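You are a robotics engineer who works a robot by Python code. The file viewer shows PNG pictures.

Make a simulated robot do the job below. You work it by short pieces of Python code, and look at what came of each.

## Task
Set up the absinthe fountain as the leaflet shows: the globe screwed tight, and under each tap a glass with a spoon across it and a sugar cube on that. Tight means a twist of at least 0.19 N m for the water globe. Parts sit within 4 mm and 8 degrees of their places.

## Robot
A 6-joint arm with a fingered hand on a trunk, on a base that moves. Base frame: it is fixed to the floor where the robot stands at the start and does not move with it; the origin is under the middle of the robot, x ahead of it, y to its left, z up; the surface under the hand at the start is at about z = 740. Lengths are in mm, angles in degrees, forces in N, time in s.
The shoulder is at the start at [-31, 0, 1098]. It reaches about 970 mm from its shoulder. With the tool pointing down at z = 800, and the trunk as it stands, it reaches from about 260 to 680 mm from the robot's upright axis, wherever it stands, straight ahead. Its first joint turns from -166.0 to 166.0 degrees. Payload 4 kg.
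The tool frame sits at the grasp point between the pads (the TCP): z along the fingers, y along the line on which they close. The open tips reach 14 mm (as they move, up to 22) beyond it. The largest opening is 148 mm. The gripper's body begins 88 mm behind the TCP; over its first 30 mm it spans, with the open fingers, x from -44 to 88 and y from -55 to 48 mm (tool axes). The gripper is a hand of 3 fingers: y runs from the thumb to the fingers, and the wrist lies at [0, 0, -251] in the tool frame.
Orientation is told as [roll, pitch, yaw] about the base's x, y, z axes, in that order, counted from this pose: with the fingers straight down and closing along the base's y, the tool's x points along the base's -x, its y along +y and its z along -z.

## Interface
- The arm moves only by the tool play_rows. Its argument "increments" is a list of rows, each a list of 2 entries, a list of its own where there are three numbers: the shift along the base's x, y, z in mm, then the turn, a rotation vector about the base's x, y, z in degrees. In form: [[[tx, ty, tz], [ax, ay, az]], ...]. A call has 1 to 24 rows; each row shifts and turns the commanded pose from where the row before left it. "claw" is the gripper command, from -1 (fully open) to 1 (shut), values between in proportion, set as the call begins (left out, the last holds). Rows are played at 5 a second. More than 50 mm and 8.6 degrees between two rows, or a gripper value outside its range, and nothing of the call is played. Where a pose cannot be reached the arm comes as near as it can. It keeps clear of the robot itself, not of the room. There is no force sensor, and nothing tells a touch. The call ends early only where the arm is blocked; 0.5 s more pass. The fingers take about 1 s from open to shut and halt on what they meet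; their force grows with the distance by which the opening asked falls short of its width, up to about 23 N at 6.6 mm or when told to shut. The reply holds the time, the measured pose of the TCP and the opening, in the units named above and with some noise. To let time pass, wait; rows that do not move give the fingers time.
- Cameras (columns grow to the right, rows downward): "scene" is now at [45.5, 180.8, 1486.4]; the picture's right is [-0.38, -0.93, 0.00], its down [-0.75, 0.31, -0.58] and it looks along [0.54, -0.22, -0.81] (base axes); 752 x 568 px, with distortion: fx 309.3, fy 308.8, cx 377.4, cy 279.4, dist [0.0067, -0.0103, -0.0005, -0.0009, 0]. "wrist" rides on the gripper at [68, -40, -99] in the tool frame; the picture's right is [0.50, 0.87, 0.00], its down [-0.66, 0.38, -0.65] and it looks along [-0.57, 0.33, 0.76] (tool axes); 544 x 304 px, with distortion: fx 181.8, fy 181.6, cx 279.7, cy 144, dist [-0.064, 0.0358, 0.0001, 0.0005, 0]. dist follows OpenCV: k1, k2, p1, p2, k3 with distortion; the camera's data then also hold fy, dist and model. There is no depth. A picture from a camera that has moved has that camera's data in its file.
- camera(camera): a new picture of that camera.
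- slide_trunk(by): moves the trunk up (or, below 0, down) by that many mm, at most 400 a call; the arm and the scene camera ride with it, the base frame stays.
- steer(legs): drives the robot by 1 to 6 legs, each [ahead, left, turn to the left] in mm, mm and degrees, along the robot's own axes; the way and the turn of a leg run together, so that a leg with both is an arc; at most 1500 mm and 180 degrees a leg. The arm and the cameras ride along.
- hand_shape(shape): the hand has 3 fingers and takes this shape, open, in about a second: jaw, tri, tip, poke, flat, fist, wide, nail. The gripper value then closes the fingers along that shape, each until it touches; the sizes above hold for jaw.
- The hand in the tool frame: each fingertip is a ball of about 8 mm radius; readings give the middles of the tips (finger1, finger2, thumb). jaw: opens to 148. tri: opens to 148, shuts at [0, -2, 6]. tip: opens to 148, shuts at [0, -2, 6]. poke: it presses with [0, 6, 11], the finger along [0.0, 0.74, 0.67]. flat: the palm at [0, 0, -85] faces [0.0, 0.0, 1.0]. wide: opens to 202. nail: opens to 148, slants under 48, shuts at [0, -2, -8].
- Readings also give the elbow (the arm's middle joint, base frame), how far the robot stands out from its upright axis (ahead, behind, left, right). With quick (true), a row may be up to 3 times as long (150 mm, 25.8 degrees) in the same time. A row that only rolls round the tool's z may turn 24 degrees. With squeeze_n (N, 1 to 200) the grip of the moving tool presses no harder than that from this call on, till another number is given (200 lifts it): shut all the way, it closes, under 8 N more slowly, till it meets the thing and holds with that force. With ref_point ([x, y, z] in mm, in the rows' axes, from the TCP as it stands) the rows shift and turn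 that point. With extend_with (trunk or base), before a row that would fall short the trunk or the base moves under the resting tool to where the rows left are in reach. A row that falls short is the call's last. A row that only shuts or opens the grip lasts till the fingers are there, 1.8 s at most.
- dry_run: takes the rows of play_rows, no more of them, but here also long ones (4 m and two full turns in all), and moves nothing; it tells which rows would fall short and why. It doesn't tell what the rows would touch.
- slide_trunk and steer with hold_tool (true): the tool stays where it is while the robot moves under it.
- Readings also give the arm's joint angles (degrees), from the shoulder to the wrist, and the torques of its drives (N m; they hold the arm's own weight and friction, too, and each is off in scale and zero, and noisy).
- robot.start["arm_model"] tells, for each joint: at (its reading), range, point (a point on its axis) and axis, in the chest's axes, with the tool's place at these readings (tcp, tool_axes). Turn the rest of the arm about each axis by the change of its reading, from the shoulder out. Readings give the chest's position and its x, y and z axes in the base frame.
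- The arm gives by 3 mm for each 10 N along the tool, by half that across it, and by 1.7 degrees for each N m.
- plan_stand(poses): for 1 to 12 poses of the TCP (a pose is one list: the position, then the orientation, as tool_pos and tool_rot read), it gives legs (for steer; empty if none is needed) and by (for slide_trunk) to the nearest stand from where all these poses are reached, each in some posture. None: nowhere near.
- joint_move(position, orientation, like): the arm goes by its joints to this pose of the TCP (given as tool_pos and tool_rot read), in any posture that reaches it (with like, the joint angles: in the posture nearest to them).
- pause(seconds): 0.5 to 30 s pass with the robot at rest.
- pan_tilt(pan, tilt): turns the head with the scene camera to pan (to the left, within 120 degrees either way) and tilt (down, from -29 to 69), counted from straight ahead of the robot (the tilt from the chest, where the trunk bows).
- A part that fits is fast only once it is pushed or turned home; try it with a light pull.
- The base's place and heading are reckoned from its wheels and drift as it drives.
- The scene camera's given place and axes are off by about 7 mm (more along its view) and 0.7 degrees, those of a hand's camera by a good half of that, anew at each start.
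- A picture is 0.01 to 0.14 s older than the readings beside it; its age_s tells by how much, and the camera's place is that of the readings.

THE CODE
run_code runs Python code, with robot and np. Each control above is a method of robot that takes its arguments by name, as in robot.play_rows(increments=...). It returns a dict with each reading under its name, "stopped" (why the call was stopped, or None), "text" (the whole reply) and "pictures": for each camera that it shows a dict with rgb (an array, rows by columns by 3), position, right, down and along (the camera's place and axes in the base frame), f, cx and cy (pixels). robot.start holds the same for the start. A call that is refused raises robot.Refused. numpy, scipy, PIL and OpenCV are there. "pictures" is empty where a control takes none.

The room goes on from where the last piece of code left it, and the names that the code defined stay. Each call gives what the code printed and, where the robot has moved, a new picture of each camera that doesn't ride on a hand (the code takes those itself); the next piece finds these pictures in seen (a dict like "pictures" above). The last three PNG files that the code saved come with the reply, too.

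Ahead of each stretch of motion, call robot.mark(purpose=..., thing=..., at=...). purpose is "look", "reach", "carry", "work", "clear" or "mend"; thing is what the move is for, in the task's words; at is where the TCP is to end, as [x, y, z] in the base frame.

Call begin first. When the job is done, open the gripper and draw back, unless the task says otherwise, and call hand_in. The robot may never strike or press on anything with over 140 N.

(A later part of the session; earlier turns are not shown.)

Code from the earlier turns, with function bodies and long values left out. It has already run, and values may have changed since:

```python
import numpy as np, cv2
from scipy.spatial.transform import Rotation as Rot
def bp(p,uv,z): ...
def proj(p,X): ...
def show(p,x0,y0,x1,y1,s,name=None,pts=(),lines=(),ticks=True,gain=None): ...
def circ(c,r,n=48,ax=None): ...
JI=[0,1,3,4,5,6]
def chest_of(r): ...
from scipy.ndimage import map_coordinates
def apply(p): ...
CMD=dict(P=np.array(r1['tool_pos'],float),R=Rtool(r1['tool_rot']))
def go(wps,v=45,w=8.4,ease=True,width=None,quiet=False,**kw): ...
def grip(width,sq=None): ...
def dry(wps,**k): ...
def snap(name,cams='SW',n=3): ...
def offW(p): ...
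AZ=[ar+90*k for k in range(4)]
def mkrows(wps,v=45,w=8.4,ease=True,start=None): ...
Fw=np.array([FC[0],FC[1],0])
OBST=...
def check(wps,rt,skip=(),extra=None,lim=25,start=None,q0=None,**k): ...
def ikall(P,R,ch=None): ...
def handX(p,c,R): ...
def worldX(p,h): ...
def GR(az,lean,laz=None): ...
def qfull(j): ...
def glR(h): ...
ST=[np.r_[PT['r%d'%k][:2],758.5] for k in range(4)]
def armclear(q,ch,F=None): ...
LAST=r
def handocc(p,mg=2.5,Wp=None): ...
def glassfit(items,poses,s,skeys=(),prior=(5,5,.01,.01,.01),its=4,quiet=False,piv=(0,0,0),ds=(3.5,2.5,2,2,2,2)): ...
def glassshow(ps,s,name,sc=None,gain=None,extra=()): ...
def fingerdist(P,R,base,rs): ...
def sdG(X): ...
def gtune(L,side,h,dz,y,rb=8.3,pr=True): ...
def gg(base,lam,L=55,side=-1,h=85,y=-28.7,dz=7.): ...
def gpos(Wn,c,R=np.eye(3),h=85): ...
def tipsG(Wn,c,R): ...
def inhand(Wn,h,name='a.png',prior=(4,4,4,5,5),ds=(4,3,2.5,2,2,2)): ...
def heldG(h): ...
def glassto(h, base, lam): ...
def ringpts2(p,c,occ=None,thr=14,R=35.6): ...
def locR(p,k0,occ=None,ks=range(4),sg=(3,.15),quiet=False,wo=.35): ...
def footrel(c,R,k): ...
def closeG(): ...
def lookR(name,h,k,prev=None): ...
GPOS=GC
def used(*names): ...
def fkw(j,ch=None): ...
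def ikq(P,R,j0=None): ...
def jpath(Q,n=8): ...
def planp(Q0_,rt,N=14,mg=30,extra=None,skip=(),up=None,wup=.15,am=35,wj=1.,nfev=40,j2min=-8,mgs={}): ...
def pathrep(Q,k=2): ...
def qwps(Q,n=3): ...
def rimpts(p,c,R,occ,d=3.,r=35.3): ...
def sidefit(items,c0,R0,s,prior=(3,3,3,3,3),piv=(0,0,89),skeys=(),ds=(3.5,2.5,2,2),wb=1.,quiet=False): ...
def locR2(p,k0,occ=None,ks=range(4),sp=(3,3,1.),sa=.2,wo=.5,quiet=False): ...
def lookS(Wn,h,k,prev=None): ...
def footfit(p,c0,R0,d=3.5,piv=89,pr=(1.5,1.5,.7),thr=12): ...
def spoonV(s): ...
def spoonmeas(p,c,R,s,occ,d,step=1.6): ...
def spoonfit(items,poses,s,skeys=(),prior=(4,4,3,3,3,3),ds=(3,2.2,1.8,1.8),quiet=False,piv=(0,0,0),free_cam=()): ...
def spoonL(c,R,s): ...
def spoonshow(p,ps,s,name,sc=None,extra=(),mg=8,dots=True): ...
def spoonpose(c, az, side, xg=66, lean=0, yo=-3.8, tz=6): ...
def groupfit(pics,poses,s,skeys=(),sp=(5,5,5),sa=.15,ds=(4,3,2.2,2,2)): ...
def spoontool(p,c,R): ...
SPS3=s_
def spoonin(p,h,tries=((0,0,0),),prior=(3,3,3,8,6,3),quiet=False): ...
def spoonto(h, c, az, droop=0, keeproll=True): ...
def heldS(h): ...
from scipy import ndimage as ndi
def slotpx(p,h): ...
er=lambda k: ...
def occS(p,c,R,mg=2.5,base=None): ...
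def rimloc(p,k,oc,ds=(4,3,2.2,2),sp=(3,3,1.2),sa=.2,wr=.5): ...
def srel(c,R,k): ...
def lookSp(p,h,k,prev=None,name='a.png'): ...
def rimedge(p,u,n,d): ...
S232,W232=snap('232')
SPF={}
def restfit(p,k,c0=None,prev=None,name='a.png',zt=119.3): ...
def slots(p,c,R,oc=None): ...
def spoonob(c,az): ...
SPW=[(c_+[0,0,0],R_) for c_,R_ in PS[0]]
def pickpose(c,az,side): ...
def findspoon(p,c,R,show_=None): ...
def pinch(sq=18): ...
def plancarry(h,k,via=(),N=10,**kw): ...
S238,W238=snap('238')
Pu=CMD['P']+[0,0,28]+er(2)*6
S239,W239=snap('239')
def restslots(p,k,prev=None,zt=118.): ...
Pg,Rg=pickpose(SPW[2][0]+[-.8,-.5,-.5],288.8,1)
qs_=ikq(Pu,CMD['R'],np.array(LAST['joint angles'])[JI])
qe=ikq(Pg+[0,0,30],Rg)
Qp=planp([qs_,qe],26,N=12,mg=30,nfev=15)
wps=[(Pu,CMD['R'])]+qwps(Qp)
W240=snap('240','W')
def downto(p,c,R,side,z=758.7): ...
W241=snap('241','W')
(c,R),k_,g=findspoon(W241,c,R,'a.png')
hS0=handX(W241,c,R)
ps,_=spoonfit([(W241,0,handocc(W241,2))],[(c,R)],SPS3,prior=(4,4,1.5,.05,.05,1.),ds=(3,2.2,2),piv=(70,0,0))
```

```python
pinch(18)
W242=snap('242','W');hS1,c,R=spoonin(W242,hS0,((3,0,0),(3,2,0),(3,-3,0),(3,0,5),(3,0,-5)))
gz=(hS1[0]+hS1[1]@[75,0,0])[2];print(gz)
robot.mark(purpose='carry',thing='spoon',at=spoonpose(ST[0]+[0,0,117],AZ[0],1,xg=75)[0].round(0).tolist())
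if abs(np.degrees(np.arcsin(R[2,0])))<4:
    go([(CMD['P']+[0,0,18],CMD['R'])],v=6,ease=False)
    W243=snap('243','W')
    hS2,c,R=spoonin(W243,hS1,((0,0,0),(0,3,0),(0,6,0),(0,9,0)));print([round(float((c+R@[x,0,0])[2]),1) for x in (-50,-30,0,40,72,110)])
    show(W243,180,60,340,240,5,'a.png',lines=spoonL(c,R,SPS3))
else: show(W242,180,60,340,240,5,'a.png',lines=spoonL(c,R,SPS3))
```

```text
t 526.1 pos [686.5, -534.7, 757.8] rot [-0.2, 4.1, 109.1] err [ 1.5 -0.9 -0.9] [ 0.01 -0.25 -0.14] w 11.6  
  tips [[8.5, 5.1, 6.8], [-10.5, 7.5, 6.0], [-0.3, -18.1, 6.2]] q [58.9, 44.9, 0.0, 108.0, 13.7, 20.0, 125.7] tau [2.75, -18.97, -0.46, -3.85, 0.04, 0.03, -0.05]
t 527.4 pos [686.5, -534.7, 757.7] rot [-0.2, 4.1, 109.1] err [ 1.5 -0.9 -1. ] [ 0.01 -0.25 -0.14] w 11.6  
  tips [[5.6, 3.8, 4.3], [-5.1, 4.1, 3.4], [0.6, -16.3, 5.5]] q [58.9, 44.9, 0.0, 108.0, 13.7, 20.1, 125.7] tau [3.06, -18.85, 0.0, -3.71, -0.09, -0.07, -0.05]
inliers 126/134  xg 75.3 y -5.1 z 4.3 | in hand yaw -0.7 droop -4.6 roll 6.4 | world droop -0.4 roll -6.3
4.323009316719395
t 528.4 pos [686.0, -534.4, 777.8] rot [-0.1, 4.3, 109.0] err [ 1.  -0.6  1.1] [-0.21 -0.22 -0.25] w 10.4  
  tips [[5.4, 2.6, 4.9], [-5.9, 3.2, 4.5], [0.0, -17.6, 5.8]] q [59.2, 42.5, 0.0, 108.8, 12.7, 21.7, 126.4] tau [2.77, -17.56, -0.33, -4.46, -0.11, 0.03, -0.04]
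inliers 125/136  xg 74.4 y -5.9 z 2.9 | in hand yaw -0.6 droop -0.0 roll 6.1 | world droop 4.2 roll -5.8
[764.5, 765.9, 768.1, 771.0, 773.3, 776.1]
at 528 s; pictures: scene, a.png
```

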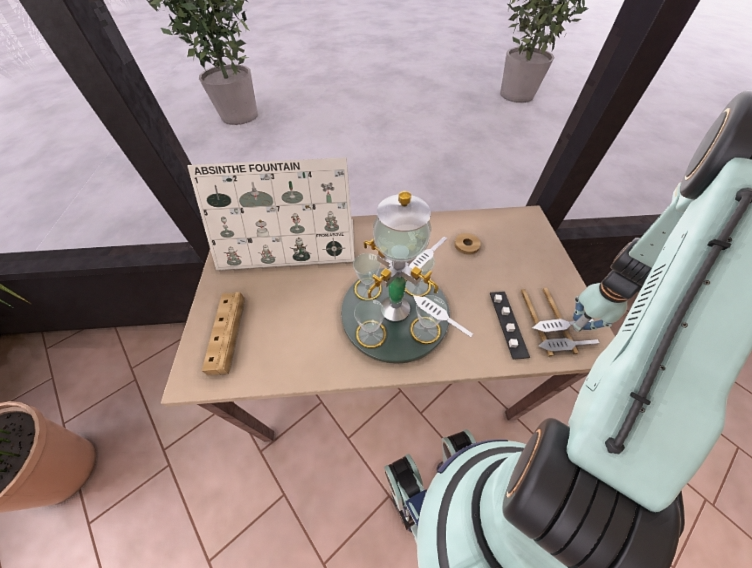

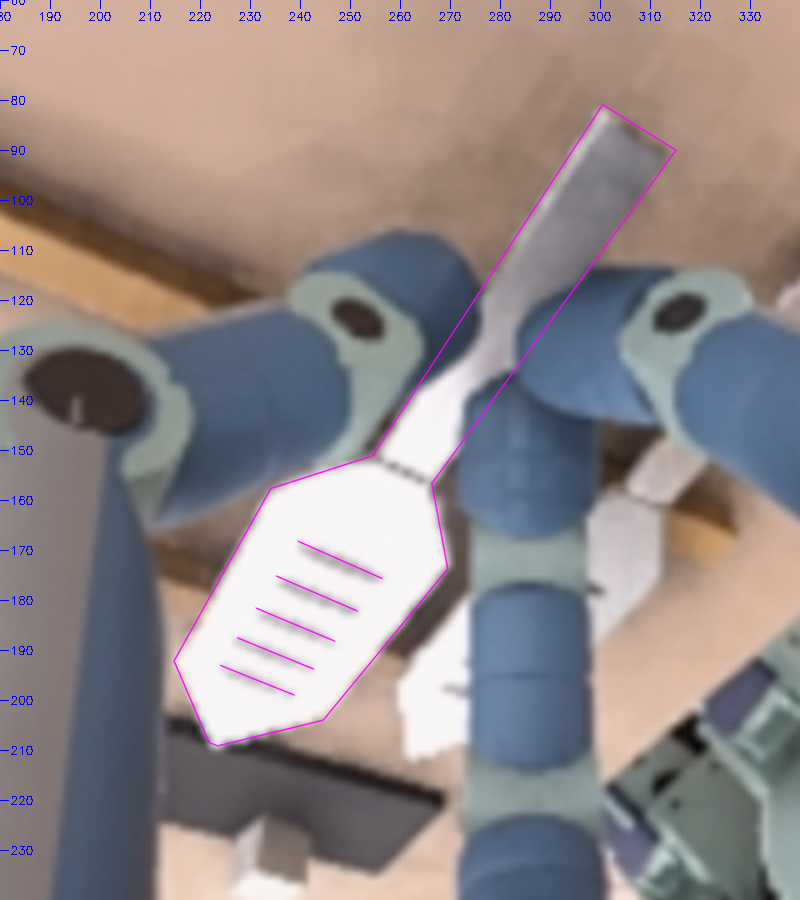

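```python
RB=np.array([270.3,-305.3]);OBST['body']=lambda X: np.hypot(X[:,0]-RB[0],X[:,1]-RB[1])-150
OBST['spoons_']=OBST['spoons'];OBST.pop('spoons_')
via=[]
for a,r_,z,az,ln in ((305,300,900,45,0),(345,240,990,75,5),(25,230,1010,115,8)):
    P=np.r_[Fw[:2]+r_*np.array([np.cos(np.radians(a)),np.sin(np.radians(a))]),z];R_=GR(az,ln,a);q=ikall(P,R_);print(P.round(0),q,armclear(qfull(q),chest_of(LAST)));via.append(ikq(P,R_))
wps=plancarry(hS2,0,via,N=16,am=40);dry(wps,v=38,w=7)
```

```text
[ 794. -306.  900.] [ 35.  33.  93.   7.  47. 131.] 183.01619825542667
[ 853. -122.  990.] [ 19.  43.  56.   6.  78. 120.] 132.21267648673754
Traceback (most recent call last):
  File "code416", line 5, in <module>
    P=np.r_[Fw[:2]+r_*np.array([np.cos(np.radians(a)),np.sin(np.radians(a))]),z];R_=GR(az,ln,a);q=ikall(P,R_);print(P.round(0),q,armclear(qfull(q),chest_of(LAST)));via.append(ikq(P,R_))
                                                                                                                                          ~~~~~^^^
  File "code229", line 6, in qfull
    q=np.zeros(7);q[JI]=j;return q
                  ~^^^^
ValueError: could not convert string to float: 'none 15'
at 528 s; pictures: none, as the robot has not moved
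```

```python
ch=chest_of(LAST)
for a in (5,20,35,50):
  for r_,z,ln in ((200,900,0),(200,940,0),(200,970,0),(230,910,0),(230,940,0),(200,940,8),(185,980,0)):
    P=np.r_[Fw[:2]+r_*np.array([np.cos(np.radians(a)),np.sin(np.radians(a))]),z];R_=GR(a+90,ln,a);q=ikall(P,R_)
    print(a,r_,z,ln,q if isinstance(q,str) else (q.tolist(),round(armclear(qfull(q),ch))),end=' | ')
  print()
viaF=[ikq(np.array(P,float),GR(*a)) for P,a in (([590,-350,930],(20,0,0)),([500,-150,1000],(25,0,0)),([470,50,990],(70,0,0)),([590,170,940],(125,0,0)))]
print(np.round(viaF))
wps=plancarry(hS2,0,viaF,N=20,am=40,j2min=-6);print(planp.cost)
```

```text
5 200 900 0 ([10.0, 44.0, 68.0, 2.0, 59.0, 110.0], 53) | 5 200 940 0 ([10.0, 41.0, 66.0, 2.0, 64.0, 110.0], 76) | 5 200 970 0 ([10.0, 40.0, 64.0, 2.0, 67.0, 110.0], 88) | 5 230 910 0 ([11.0, 49.0, 57.0, 2.0, 66.0, 109.0], 57) | 5 230 940 0 ([11.0, 47.0, 55.0, 2.0, 69.0, 109.0], 73) | 5 200 940 8 ([11.0, 48.0, 54.0, 5.0, 77.0, 108.0], 70) | 5 185 980 0 ([10.0, 37.0, 68.0, 2.0, 66.0, 110.0], 94) | 
20 200 900 0 ([6.0, 47.0, 63.0, 1.0, 62.0, 100.0], 34) | 20 200 940 0 ([6.0, 44.0, 61.0, 1.0, 66.0, 100.0], 59) | 20 200 970 0 ([6.0, 42.0, 59.0, 1.0, 70.0, 100.0], 80) | 20 230 910 0 ([6.0, 52.0, 50.0, 1.0, 69.0, 100.0], 35) | 20 230 940 0 ([6.0, 50.0, 48.0, 1.0, 73.0, 100.0], 54) | 20 200 940 8 ([6.0, 52.0, 46.0, 2.0, 82.0, 99.0], 44) | 20 185 980 0 ([5.0, 39.0, 64.0, 1.0, 68.0, 100.0], 82) | 
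35 200 900 0 ([1.0, 47.0, 61.0, 0.0, 63.0, 90.0], 32) | 35 200 940 0 ([1.0, 45.0, 59.0, 0.0, 67.0, 90.0], 52) | 35 200 970 0 ([1.0, 43.0, 57.0, 0.0, 71.0, 90.0], 74) | 35 230 910 0 ([1.0, 53.0, 47.0, 0.0, 71.0, 90.0], 28) | 35 230 940 0 ([1.0, 52.0, 45.0, 0.0, 74.0, 90.0], 40) | 35 200 940 8 ([1.0, 53.0, 43.0, 0.0, 83.0, 90.0], 37) | 35 185 980 0 ([1.0, 40.0, 62.0, 0.0, 69.0, 90.0], 79) | 
50 200 900 0 ([-4.0, 47.0, 63.0, -1.0, 62.0, 80.0], 33) | 50 200 940 0 ([-4.0, 44.0, 61.0, -1.0, 66.0, 80.0], 59) | 50 200 970 0 ([-4.0, 42.0, 59.0, -1.0, 70.0, 80.0], 79) | 50 230 910 0 ([-4.0, 52.0, 50.0, -1.0, 69.0, 80.0], 34) | 50 230 940 0 ([-4.0, 50.0, 48.0, -1.0, 73.0, 80.0], 53) | 50 200 940 8 ([-4.0, 52.0, 46.0, -2.0, 82.0, 81.0], 44) | 50 185 980 0 ([-4.0, 39.0, 64.0, -1.0, 68.0, 80.0], 83) | 
Traceback (most recent call last):
  File "code417", line 7, in <module>
    viaF=[ikq(np.array(P,float),GR(*a)) for P,a in (([590,-350,930],(20,0,0)),([500,-150,1000],(25,0,0)),([470,50,990],(70,0,0)),([590,170,940],(125,0,0)))]
          ~~~^^^^^^^^^^^^^^^^^^^^^^^^^^
  File "code344", line 6, in ikq
    q,e=ik(P,R,qfull(j0),chest_of(LAST));assert e<.5,e
                                                ^^^^
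AssertionError: 8.053151577215493
at 528 s; pictures: none, as the robot has not moved
```

```python
via=[]
for a,r_,z,az in ((305,300,900,45),(340,262,935,72),(20,228,940,112)):
    P=np.r_[Fw[:2]+r_*np.array([np.cos(np.radians(a)),np.sin(np.radians(a))]),z];via.append(ikq(P,GR(az,0,0)))
wps=plancarry(hS2,0,via,N=16,am=42);print(planp.cost);dry(wps,v=38,w=7)
```

```text
[ 685. -534.  797.] [ 19.   4. 109.] [ 60.  40. 110.  12.  24. 127.]
[ 761. -432.  843.] [ 25.   5. 200.] [ 49.  36. 103.  18.  32. 127.]
[ 806. -342.  880.] [ 36.   6. 215.] [ 40.  34.  96.  15.  40. 129.]
[ 835. -262.  907.] [ 47.   6. 227.] [ 32.  35.  87.  12.  47. 128.]
[ 855. -188.  925.] [ 60.   6. 239.] [ 26.  38.  77.  10.  53. 124.]
[ 860. -117.  939.] [ 74.   6. 253.] [ 20.  41.  68.   9.  60. 117.]
[848. -43. 947.] [ 92.   6. 273.] [ 13.  44.  60.   8.  65. 107.]
[820.  29. 945.] [114.   6. 293.] [ 7. 47. 54.  7. 70. 93.]
[773. 106. 928.] [140.   4. 308.] [-2. 50. 51.  4. 70. 76.]
[732. 151. 909.] [153.   3. 333.] [-8. 52. 50.  2. 70. 70.]
rows 37 ikerr 0.0 armclear 33 qmin [-7. 34. 50.  2. 23. 67.] qmax [ 59.  52. 110.  18.  71. 129.] maxstep 4.7
   {'table': (34.4, 'f2tip', [685.0, -534.0, 789.0]), 'stem': (30.1, 'held', [704.0, 96.0, 886.0]), 'T0': (27.3, 'held', [751.0, 132.0, 917.0]), 'tray': (33.3, 'held', [685.0, -534.0, 789.0]), 'spoons': (19.4, 'f2tip', [685.0, -534.0, 789.0]), 'T3': (31.5, 'held', [860.0, -146.0, 934.0]), 'G0': (8.3, 'held', [704.0, 96.0, 886.0])}
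9.310827491109837
every row is in reach
fingertips at the last pose, as now bent (base frame): [[710.0, 98.0, 880.0], [706.0, 88.0, 881.0], [690.0, 103.0, 880.0]]
at 528 s; pictures: scene
```

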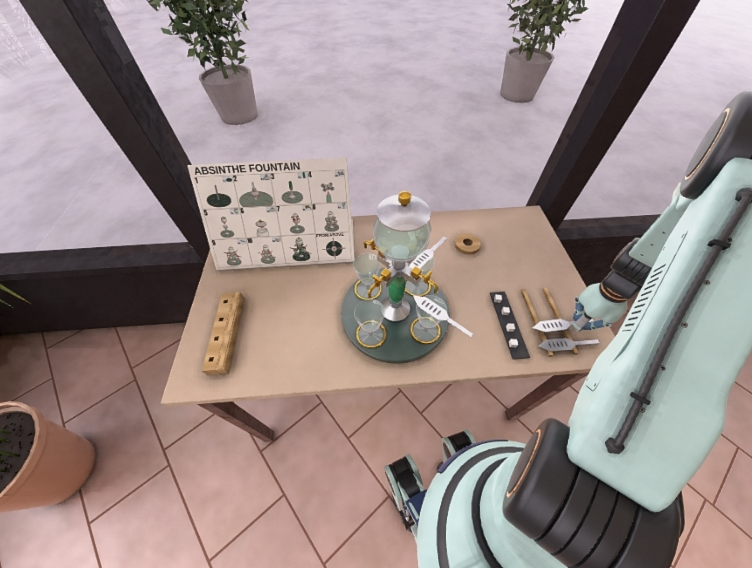

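```python
print(len(mkrows(wps[:-2],v=42,w=7.5)[0]))
go(wps[:-2],v=42,w=7.5)
W244=snap('244','W',n=2)
hS3,c,R=spoonin(W244,hS2,((0,0,0),(0,3,0),(0,6,0)))
show(W244,180,60,340,240,5,'b.png',lines=spoonL(c,R,SPS3))
def slidein(h,k):
    cT=GPOS[k]+[0,0,117.3]+np.array([-1.,2.2,0]);w_=[spoonto(h,cT+er(k)*25+[0,0,21],AZ[k]),spoonto(h,cT+[0,0,9],AZ[k])]
    check(w_,[8,8,15],extra=heldS(h),lim=25);go(w_,v=18,w=3)
dd=np.degrees(np.arccos(np.clip(hS3[1][:,0]@hS2[1][:,0],-1,1)));print(dd)
if dd<7:
    slidein(hS3,0)
    S245,W245=snap('245')
    locR2(W245,0,occS(W245,*worldX(W245,hS3)))
    hS4,c,R,d=lookSp(W245,hS3,0)
```

```text
24
t 533.6 pos [734.6, 151.8, 906.6] rot [-3.2, -0.1, -116.8] err [ 3.   0.4 -2.2] [-0.04  0.15  0.01] w 10.3  
  tips [[4.7, 4.6, 3.8], [-5.9, 3.2, 4.5], [0.2, -16.3, 5.3]] q [-7.4, 53.3, 0.0, 48.1, 1.9, 71.1, 69.2] tau [0.27, -24.75, -0.19, -6.23, 0.09, -0.03, -0.04]
inliers 90/107  xg 76.5 y -4.8 z 4.6 | in hand yaw 0.4 droop 6.3 roll 4.1 | world droop 6.1 roll -0.9
6.3354124226463595
rows 2 ikerr 0.0 armclear 41 qmin [-8. 47. 51. -2. 67. 69.] qmax [-7. 52. 64.  1. 72. 70.] maxstep 3.8
   {'G0': (8.7, 'held', [704.0, 99.0, 888.0])}
t 535.0 pos [705.2, 97.2, 885.5] rot [-2.2, -6.3, -115.5] err [ 1.4 -1.6 -2.1] [ 0.05 -0.01  0.06] w 10.3  
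  tips [[3.9, 4.5, 4.3], [-5.9, 3.2, 4.5], [0.2, -16.3, 5.3]] q [-6.8, 47.4, 0.0, 63.6, -1.4, 66.7, 69.0] tau [0.15, -22.46, -0.16, -6.7, -0.07, 0.21, -0.09]
locR2 W245 [(0, 32), (1, 38)] [-0.22 -1.07  0.3 ] [-0.02 -0.04  0.03] rms 0.18
rimloc W245 1 [(0, 32), (1, 38)] [-0.28 -1.06  0.33] [-0.01 -0.02  0.03] rms 0.13
old: spoon rel glass: radial 0.9 tang 0.2 z 9.0 | az err -0.1 droop 0.2 roll -2.0 | xy [0.3 0.9]
inliers 90/97  xg 76.5 y -5.5 z 3.7 | in hand yaw -0.1 droop 7.2 roll 5.8 | world droop 1.1 roll -3.7
spoon rel glass: radial 1.0 tang 0.2 z 8.6 | az err 0.4 droop 1.1 roll -3.7 | xy [0.3 1. ]
hand off [ 1.4 -1.5 -0.2]
at 535 s; pictures: scene, b.png, a.png
```

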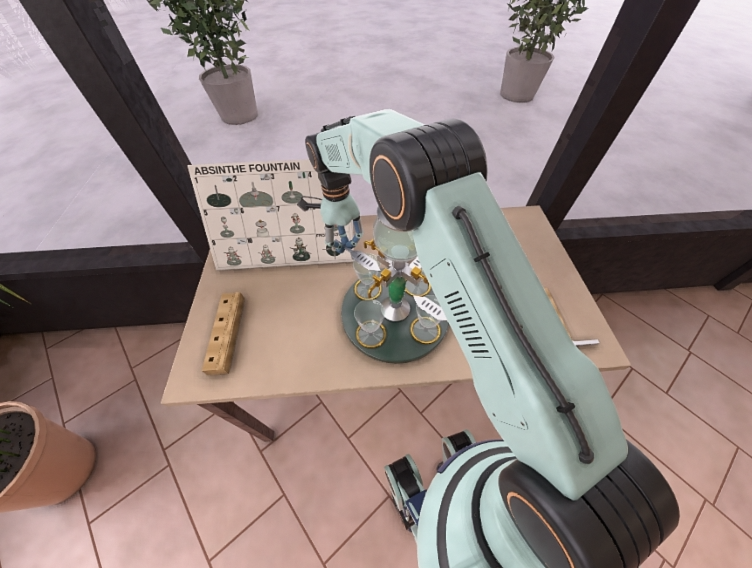

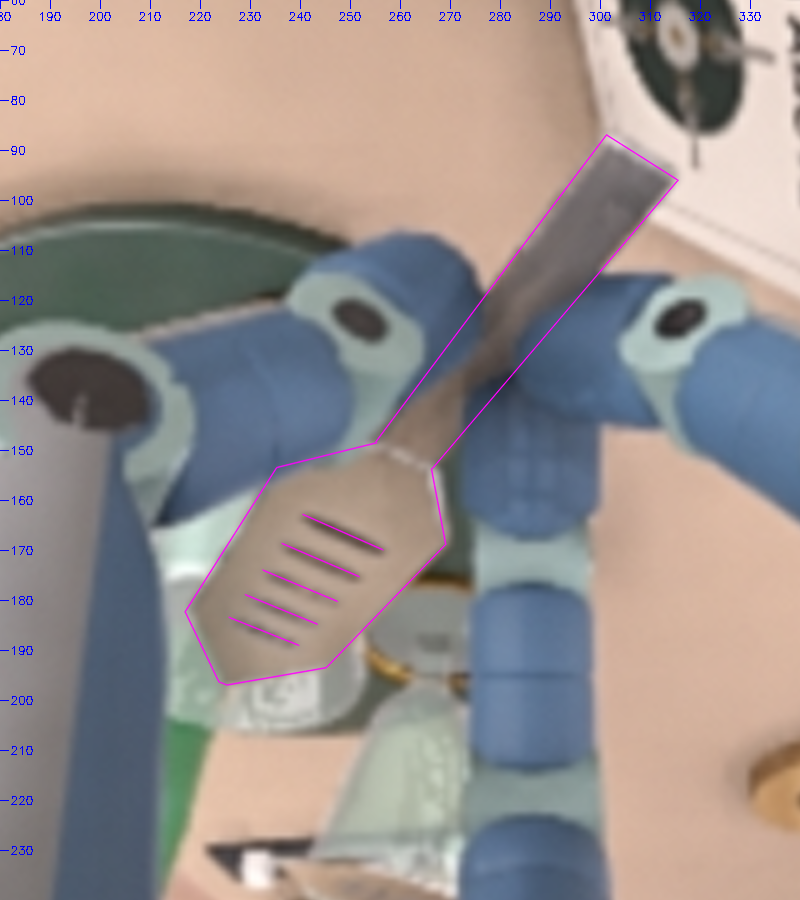

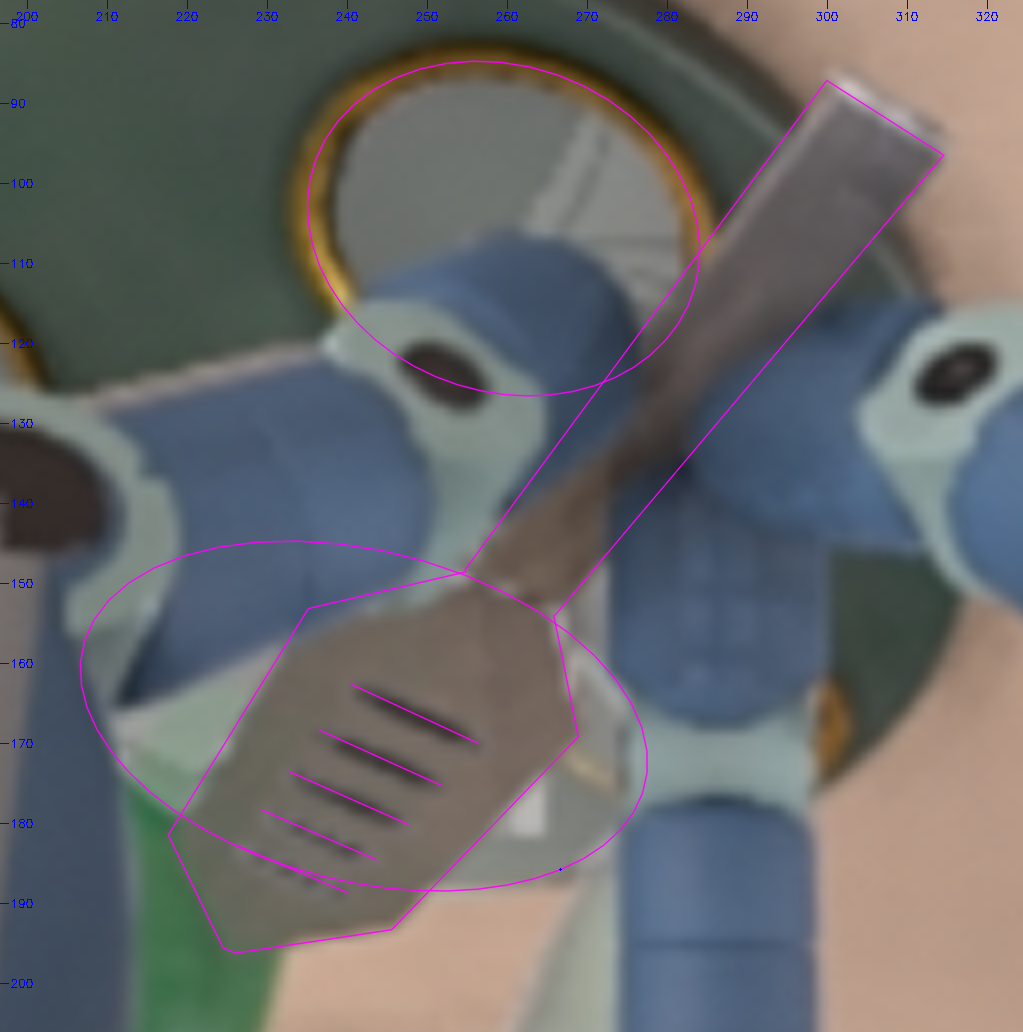

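```python
go([(CMD['P']+[-.3,-.6,-3],CMD['R']),(CMD['P']+[-.3,-.6,-8.0],CMD['R'])],v=3,ease=False)
S246,W246=snap('246')
hS5,c,R,d=lookSp(W246,hS4,0,W245)
locR2(S246,0,None,sp=(2,2,1),sa=.15,wo=1)
ps,_=spoonfit([(S246,0,None)],[(c,R)],SPS3,prior=(3,3,.1,.1,.1,1),ds=(2.6,2.2,2));srel(*ps[0],0)
show(S246,320,220,410,305,11,'c.png',lines=spoonL(c,R,SPS3)+[circ(GPOS[k]+[0,0,116.1],36.1) for k in range(4)])
```

```text
t 535.9 pos [703.1, 97.3, 879.9] rot [-2.2, -6.4, -115.5] err [-0.4 -0.9  0.3] [-0.04  0.04  0.06] w 10.3  
  tips [[5.2, 4.5, 3.8], [-5.9, 3.2, 4.5], [0.2, -16.3, 5.3]] q [-6.9, 48.0, 0.0, 63.9, -1.4, 66.0, 69.0] tau [-0.02, -23.15, -0.08, -6.5, -0.02, 0.14, -0.07]
rimloc W246 18 [(0, 30), (1, 36)] [-0.4  -1.79  0.6 ] [-0.05 -0.1  -0.03] rms 0.25
old: spoon rel glass: radial -0.2 tang 0.7 z 0.8 | az err 0.4 droop 0.9 roll -3.6 | xy [-0.7  0.1]
inliers 89/100  xg 76.2 y -5.6 z 3.3 | in hand yaw -0.1 droop 6.9 roll 6.4 | world droop 0.6 roll -4.2
spoon rel glass: radial 0.1 tang 0.8 z 1.7 | az err 0.4 droop 0.6 roll -4.2 | xy [-0.7  0.5]
hand off [ 0.7 -1.7 -0.3]
locR2 S246 [(0, 46), (1, 58), (2, 66), (3, 40)] [-0.14 -0.3  -0.02] [-0.06  0.09  0.03] rms 0.26
 n [('S246', 0, 51, 25)] rms 1.44 sd [0.2  0.22 0.1  0.1  0.1  0.24]
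spoon rel glass: radial -0.1 tang 0.2 z 1.8 | az err 0.0 droop 0.6 roll -4.2 | xy [-0.2  0. ]
at 536 s; pictures: scene, a.png, c.png
```

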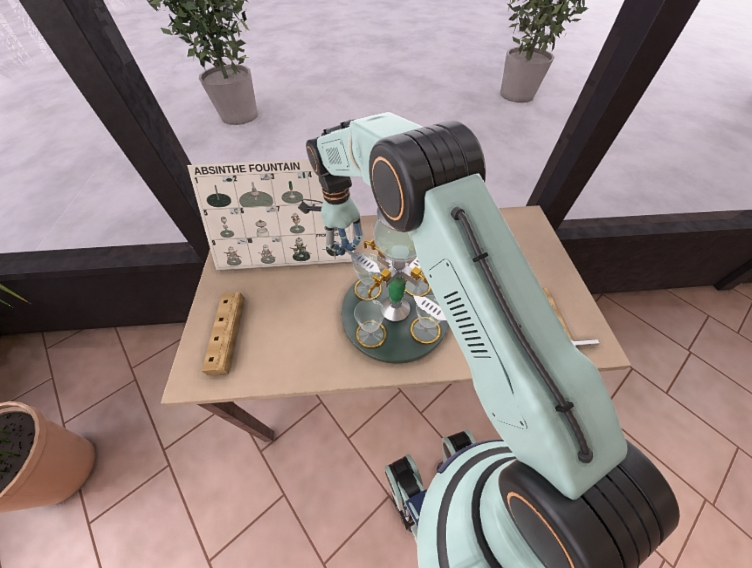

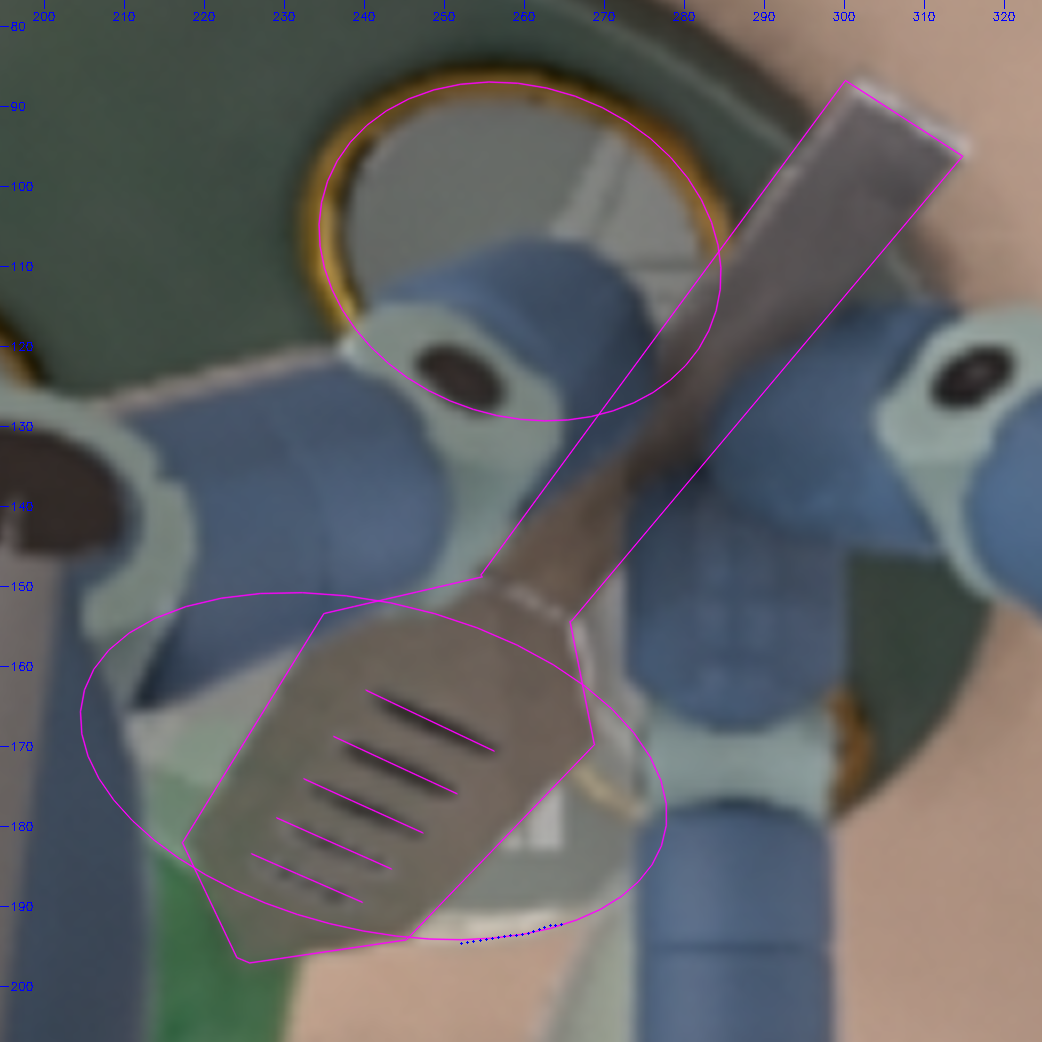

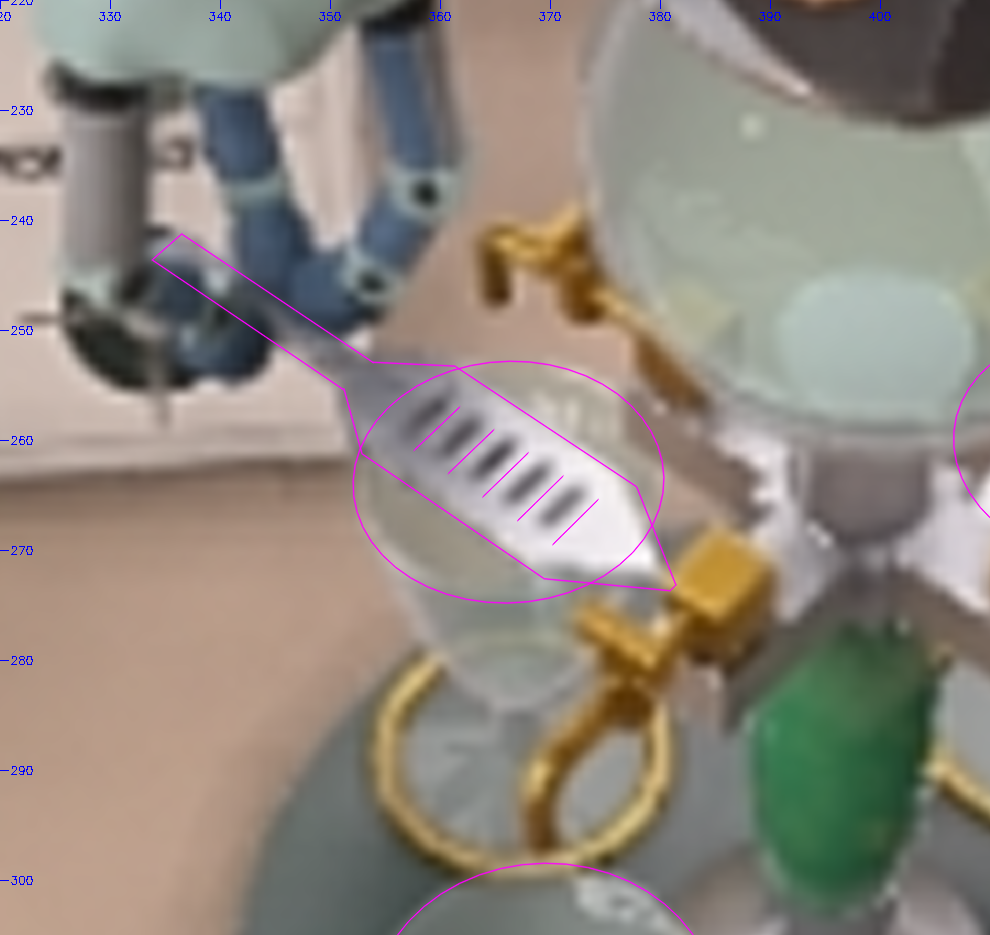

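```python
def slotcen(p,c,R,occ=None):
    # pixel of the middle slot, by sliding a comb of 5 slots over the picture
    g=p['rgb'].astype(float).mean(2);best=None;ks=np.arange(-2,3)
    def sc(x):
        b=np.linspace(-5,5,7);cs,sn=np.cos(x[2]),np.sin(x[2]);out=0
        for k in ks:
            f=lambda dx:map_coordinates(g,proj(p,c+np.c_[x[0]+cs*(k*x[3]+dx)-sn*b,x[1]+sn*(k*x[3]+dx)+cs*b,0*b]@R.T)[:,::-1].T,order=3,prefilter=True,mode='nearest').mean()
            out+=f(0)-(f(-5.3)+f(5.3))/2
        return out
    g0=g;u=proj(p,c);x0,y0=np.maximum((u.ravel()-60).astype(int),0);sub=ndi.spline_filter(g,3)
    def F(X): uu=proj(p,X);return map_coordinates(sub,[uu[:,1],uu[:,0]],order=3,prefilter=False,mode='nearest')
    A,B=np.meshgrid(np.linspace(-34,34,137),np.linspace(-14,14,57));I=F(c+np.c_[A.ravel(),B.ravel(),0*A.ravel()]@R.T).reshape(A.shape)
    I=I-ndi.gaussian_filter1d(I,12,axis=1,mode='nearest');res=[]
    for dx in np.arange(-7,7.01,.25):
        for dy in np.arange(-5,5.01,.25):
            T=np.exp(-(((A-dx+5.35)%10.7-5.35)/2.2)**2)*(abs(A-dx)<26.5)*np.clip(1-((B-dy)/8.6)**2,0,None);res.append(((T*I).sum(),dx,dy))
    s,dx,dy=min(res);return proj(p,c+R@[dx,dy,0]).ravel(),(dx,dy)
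uS,dS=slotcen(S246,c,R);uW,dW=slotcen(W246,c,R);print(dS,dW)
def tri2(p1,u1,p2,u2):
    A=np.zeros((3,3));b=np.zeros(3)
    for p,u,w in ((p1,u1,1.),(p2,u2,1.)):
        d=bp(p,u,700)-p['position'];d/=np.linalg.norm(d);M=np.eye(3)-np.outer(d,d);A+=M*w;b+=M@p['position']*w
    X=np.linalg.solve(A,b);return X,[np.linalg.norm(np.cross(X-p['position'],(bp(p,u,700)-p['position'])/np.linalg.norm(bp(p,u,700)-p['position']))).round(2) for p,u in ((p1,u1),(p2,u2))]
X,e=tri2(S246,uS,W246,uW);srel(X,R,0);print(e)
for k,S_ in ((3,S246),(2,S246),(3,S239),(2,S239),(3,S232)):
    if S_ is S239: locR2(S239,2,None,sp=(2,2,1),sa=.15,wo=1,quiet=True)
    print(k,S_['name'],slotcen(S_,*SPF[k])[1])
```

```text
(np.float64(4.75), np.float64(-1.5)) (np.float64(0.0), np.float64(-0.75))
spoon rel glass: radial 3.6 tang 0.8 z 4.1 | az err 0.4 droop 0.6 roll -4.2 | xy [0.9 3.6]
[np.float64(0.1), np.float64(0.1)]
3 S246 (np.float64(1.5), np.float64(3.25))
2 S246 (np.float64(-0.5), np.float64(0.0))
3 S239 (np.float64(1.0), np.float64(1.5))
2 S239 (np.float64(-0.5), np.float64(0.0))
3 S232 (np.float64(1.25), np.float64(2.0))
at 536 s; pictures: none, as the robot has not moved
```

```python
SPS3_old=dict(SPS3)
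SPS3={k:(v*.982 if k not in('th','zh','rise') else v) for k,v in SPS3_old.items()}
dv=-er(0)*3.3-np.cross([0,0,1.],er(0))*.5
go([(CMD['P']+dv+[0,0,.3],CMD['R']),(CMD['P']+dv+[0,0,-1.5],CMD['R'])],v=2,ease=False)
S247,W247=snap('247')
hS6,c,R,d=lookSp(W247,hS5,0,W246)
locR2(S247,0,None,sp=(2,2,1),sa=.15,wo=1)
def trispoon(S_,W_,c,R,k):
    uS,dS=slotcen(S_,c,R);uW,dW=slotcen(W_,c,R);X,e=tri2(S_,uS,W_,uW);print('tri',np.round(dS,1),np.round(dW,1),np.round(e,1),end=' ');return X,srel(X,R,k)
X,d=trispoon(S247,W247,c,R,0)
show(S247,320,220,410,305,11,'c.png',lines=spoonL(X,R,SPS3)+[circ(GPOS[k]+[0,0,116.1],36.1) for k in range(4)])
```

```text
t 536.8 pos [704.8, 95.3, 877.3] rot [-2.2, -6.3, -115.5] err [ 2.3  0.3 -0.8] [ 0.05 -0.01  0.06] w 10.3  
  tips [[5.2, 4.5, 3.8], [-5.9, 3.2, 4.5], [0.2, -16.3, 5.3]] q [-6.7, 47.8, 0.0, 64.7, -1.4, 65.3, 68.9] tau [0.37, -22.47, -0.56, -6.64, -0.02, 0.11, -0.11]
rimloc W247 14 [(0, 30), (1, 37)] [-0.13 -2.09  0.56] [-0.08 -0.08 -0.05] rms 0.23
old: spoon rel glass: radial -2.5 tang 0.2 z -0.7 | az err 0.4 droop 0.5 roll -4.2 | xy [-1.3 -2.1]
inliers 74/105  xg 73.9 y -6.1 z 2.1 | in hand yaw 0.2 droop 4.7 roll 9.0 | world droop -1.6 roll -6.8
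spoon rel glass: radial -0.0 tang 1.0 z 3.3 | az err 0.2 droop -1.6 roll -6.8 | xy [-0.9  0.4]
hand off [ 1.1 -1.1 -1.3]
locR2 S247 [(0, 46), (1, 57), (2, 66), (3, 42)] [-0.15 -0.46 -0.01] [-0.05  0.1   0.03] rms 0.25
tri [ 2.  -1.5] [-1.  -0.8] [0.2 0.2] spoon rel glass: radial 1.1 tang 0.5 z 4.8 | az err 0.2 droop -1.6 roll -6.8 | xy [0.  1.2]
at 537 s; pictures: scene, a.png, c.png
```

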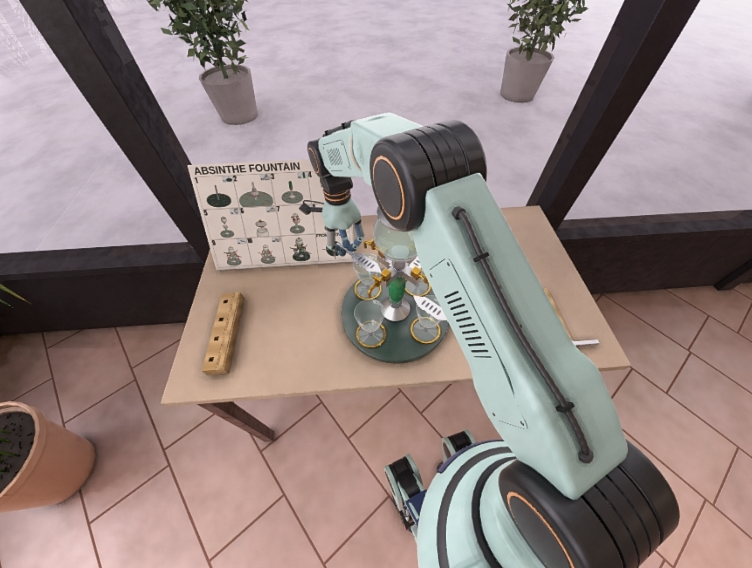

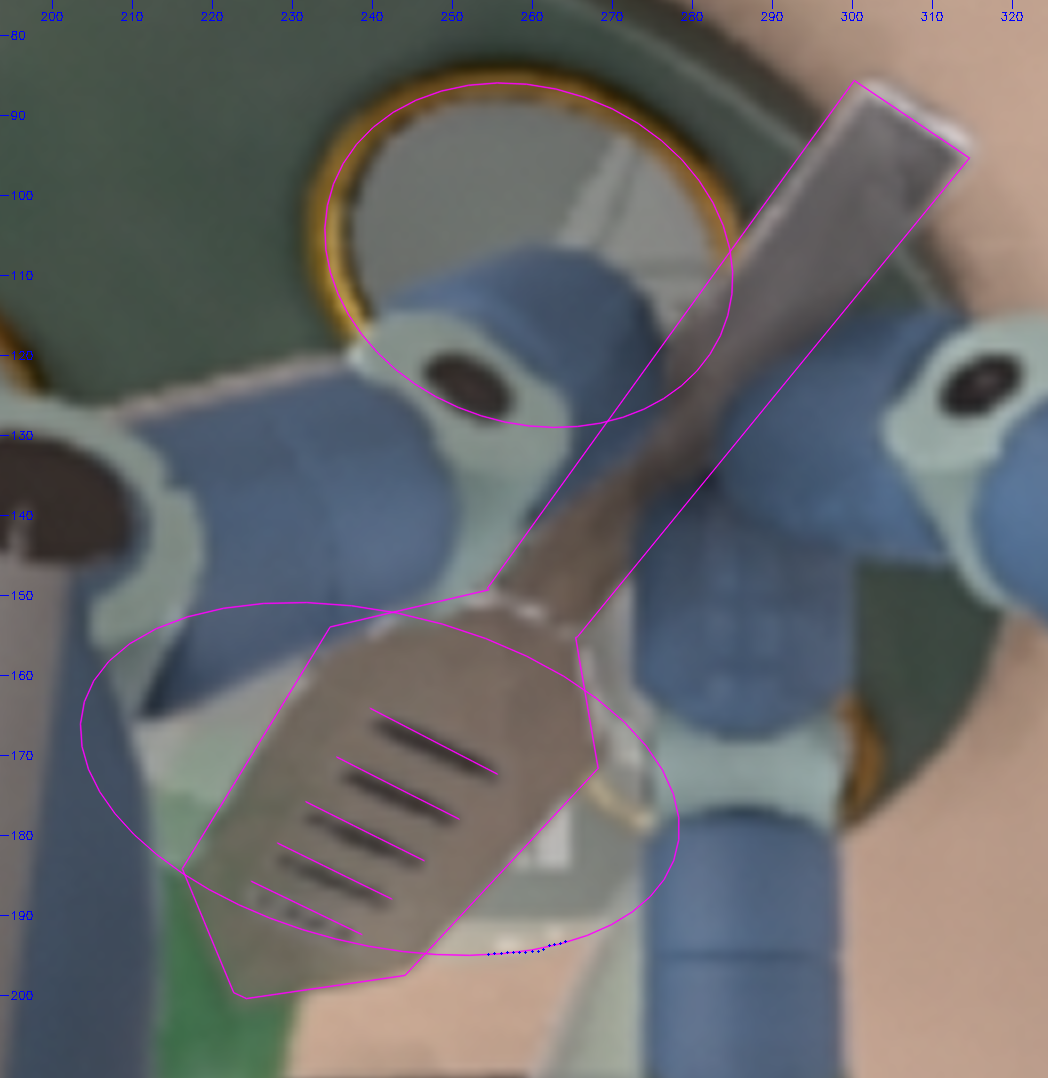

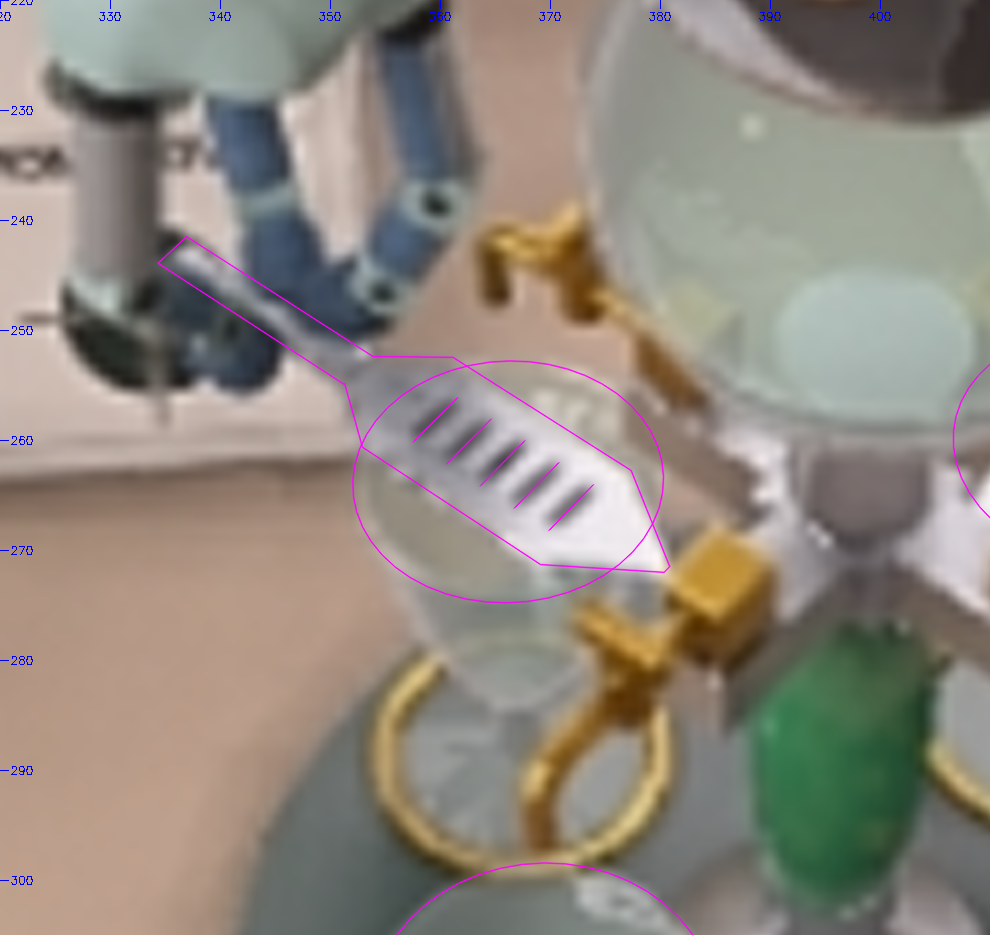

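```python
Pu=CMD['P']+[0,0,28]+er(0)*8
robot.mark(purpose='clear',thing='spoon',at=Pu.round(0).tolist())
grip(28,200)
S248,W248=snap('248')
R0=Rot.from_euler('z',AZ[0],degrees=True).as_matrix();c0=GPOS[0]+[0,0,120]
W248['ex']=W247['ex'].copy();apply(W248);rimloc(W248,0,occS(W248,c0,R0,4));locR2(S248,0,None,sp=(2,2,1),sa=.15,wo=1)
X,d=trispoon(S248,W248,c0,R0,0)
ps,_=spoonfit([(W248,0,handocc(W248,2))],[(X-[0,0,.7],R0)],SPS3,prior=(2,2,.5,.1,.1,3),ds=(4,3,2.2,2));srel(*ps[0],0);SPF[0]=(X,ps[0][1])
show(W248,190,70,340,215,6,'a.png',lines=spoonL(*ps[0],SPS3)+[circ(GPOS[0]+[0,0,115.6],36.1)])
OBST['S0']=spoonob(X-[0,0,1.5],AZ[0])
Pg,Rg=pickpose(SPW[3][0]+[-3.5,1.5,-.5],288.8,1)
qs_=ikq(Pu,CMD['R'],np.array(LAST['joint angles'])[JI]);qe=ikq(Pg+[0,0,30],Rg);print(qe)
via=[]
for a,r_,z,az in ((20,190,950,112),(340,200,950,72),(305,280,900,45)):
    P=np.r_[Fw[:2]+r_*np.array([np.cos(np.radians(a)),np.sin(np.radians(a))]),z];via.append(ikq(P,GR(az,0,0)))
Qp=planp([qs_]+via+[qe],26,N=16,mg=32,am=42,nfev=20);pathrep(Qp,2)
wps=[(Pu,CMD['R'])]+qwps(Qp)
q=check(wps,24,lim=32,v=47,w=8.4)
```

```text
t 538.0 pos [704.8, 95.2, 877.3] rot [-2.2, -6.4, -115.5] err [ 2.3  0.2 -0.8] [-0.04  0.04  0.06] w 27.4  
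  tips [[17.9, 11.2, 5.8], [-17.5, 11.3, 6.3], [0.2, -23.7, 6.1]] q [-6.7, 47.8, 0.0, 64.7, -1.5, 65.4, 68.9] tau [0.23, -22.57, -0.47, -6.86, -0.01, 0.14, -0.08]
rimloc W248 13 [(0, 27), (1, 29)] [ 0.05 -2.14  0.72] [-0.07  0.    0.02] rms 0.48
locR2 S248 [(0, 46), (1, 59), (2, 66), (3, 41)] [ 0.1  -0.45 -0.08] [-0.06  0.08  0.03] rms 0.23
tri [ 1.  -0.8] [ 0. -1.] [0.2 0.2] spoon rel glass: radial 0.8 tang -0.7 z 3.5 | az err 0.0 droop 0.0 roll 0.0 | xy [0.9 0.4]
 n [('W248', 0, 135, 18)] rms 1.18 sd [0.3  0.11 0.22 0.1  0.22 0.09]
spoon rel glass: radial 0.8 tang 0.1 z 3.6 | az err 1.4 droop 0.7 roll -0.0 | xy [0.3 0.8]
[ 63.78  38.74 116.66  16.57  18.46 118.09]
[706. 102. 906.] [154.   7.  45.] [-7. 47. 62. -1. 70. 69.]
[759.  37. 925.] [125.   4.  36.] [ 1. 43. 65.  0. 67. 90.]
[791. -33. 937.] [100.   3.  32.] [  8.  40.  70.   1.  64. 107.]
[ 799. -108.  936.] [80.  2. 32.] [ 15.  36.  78.   2.  60. 120.]
[ 794. -186.  922.] [64.  2. 23.] [ 22.  33.  86.   4.  55. 128.]
[ 778. -268.  897.] [50.  2. 17.] [ 31.  32.  95.   6.  48. 132.]
[ 753. -351.  867.] [39.  1. 18.] [ 39.  32. 102.   8.  40. 132.]
[ 715. -433.  835.] [30.  1. 69.] [ 49.  34. 109.  11.  32. 128.]
[ 666. -512.  803.] [ 22.   3. 107.] [ 59.  37. 114.  14.  23. 122.]
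[ 637. -550.  788.] [ 19.   4. 109.] [ 64.  39. 117.  17.  18. 118.]
rows 22 ikerr 0.0 armclear 41 qmin [-7. 32. 62. -2. 18. 69.] qmax [ 64.  47. 117.  17.  69. 132.] maxstep 2.2
   {'spoons': (18.0, 'f2tip', [637.0, -550.0, 788.0]), 'G0': (17.9, 'f2tip', [704.0, 98.0, 890.0]), 'S3': (31.7, 'f3tip', [793.0, -193.0, 920.0]), 'S0': (2.0, 'f1tip', [704.0, 98.0, 890.0])}
at 538 s; pictures: scene, a.png
```

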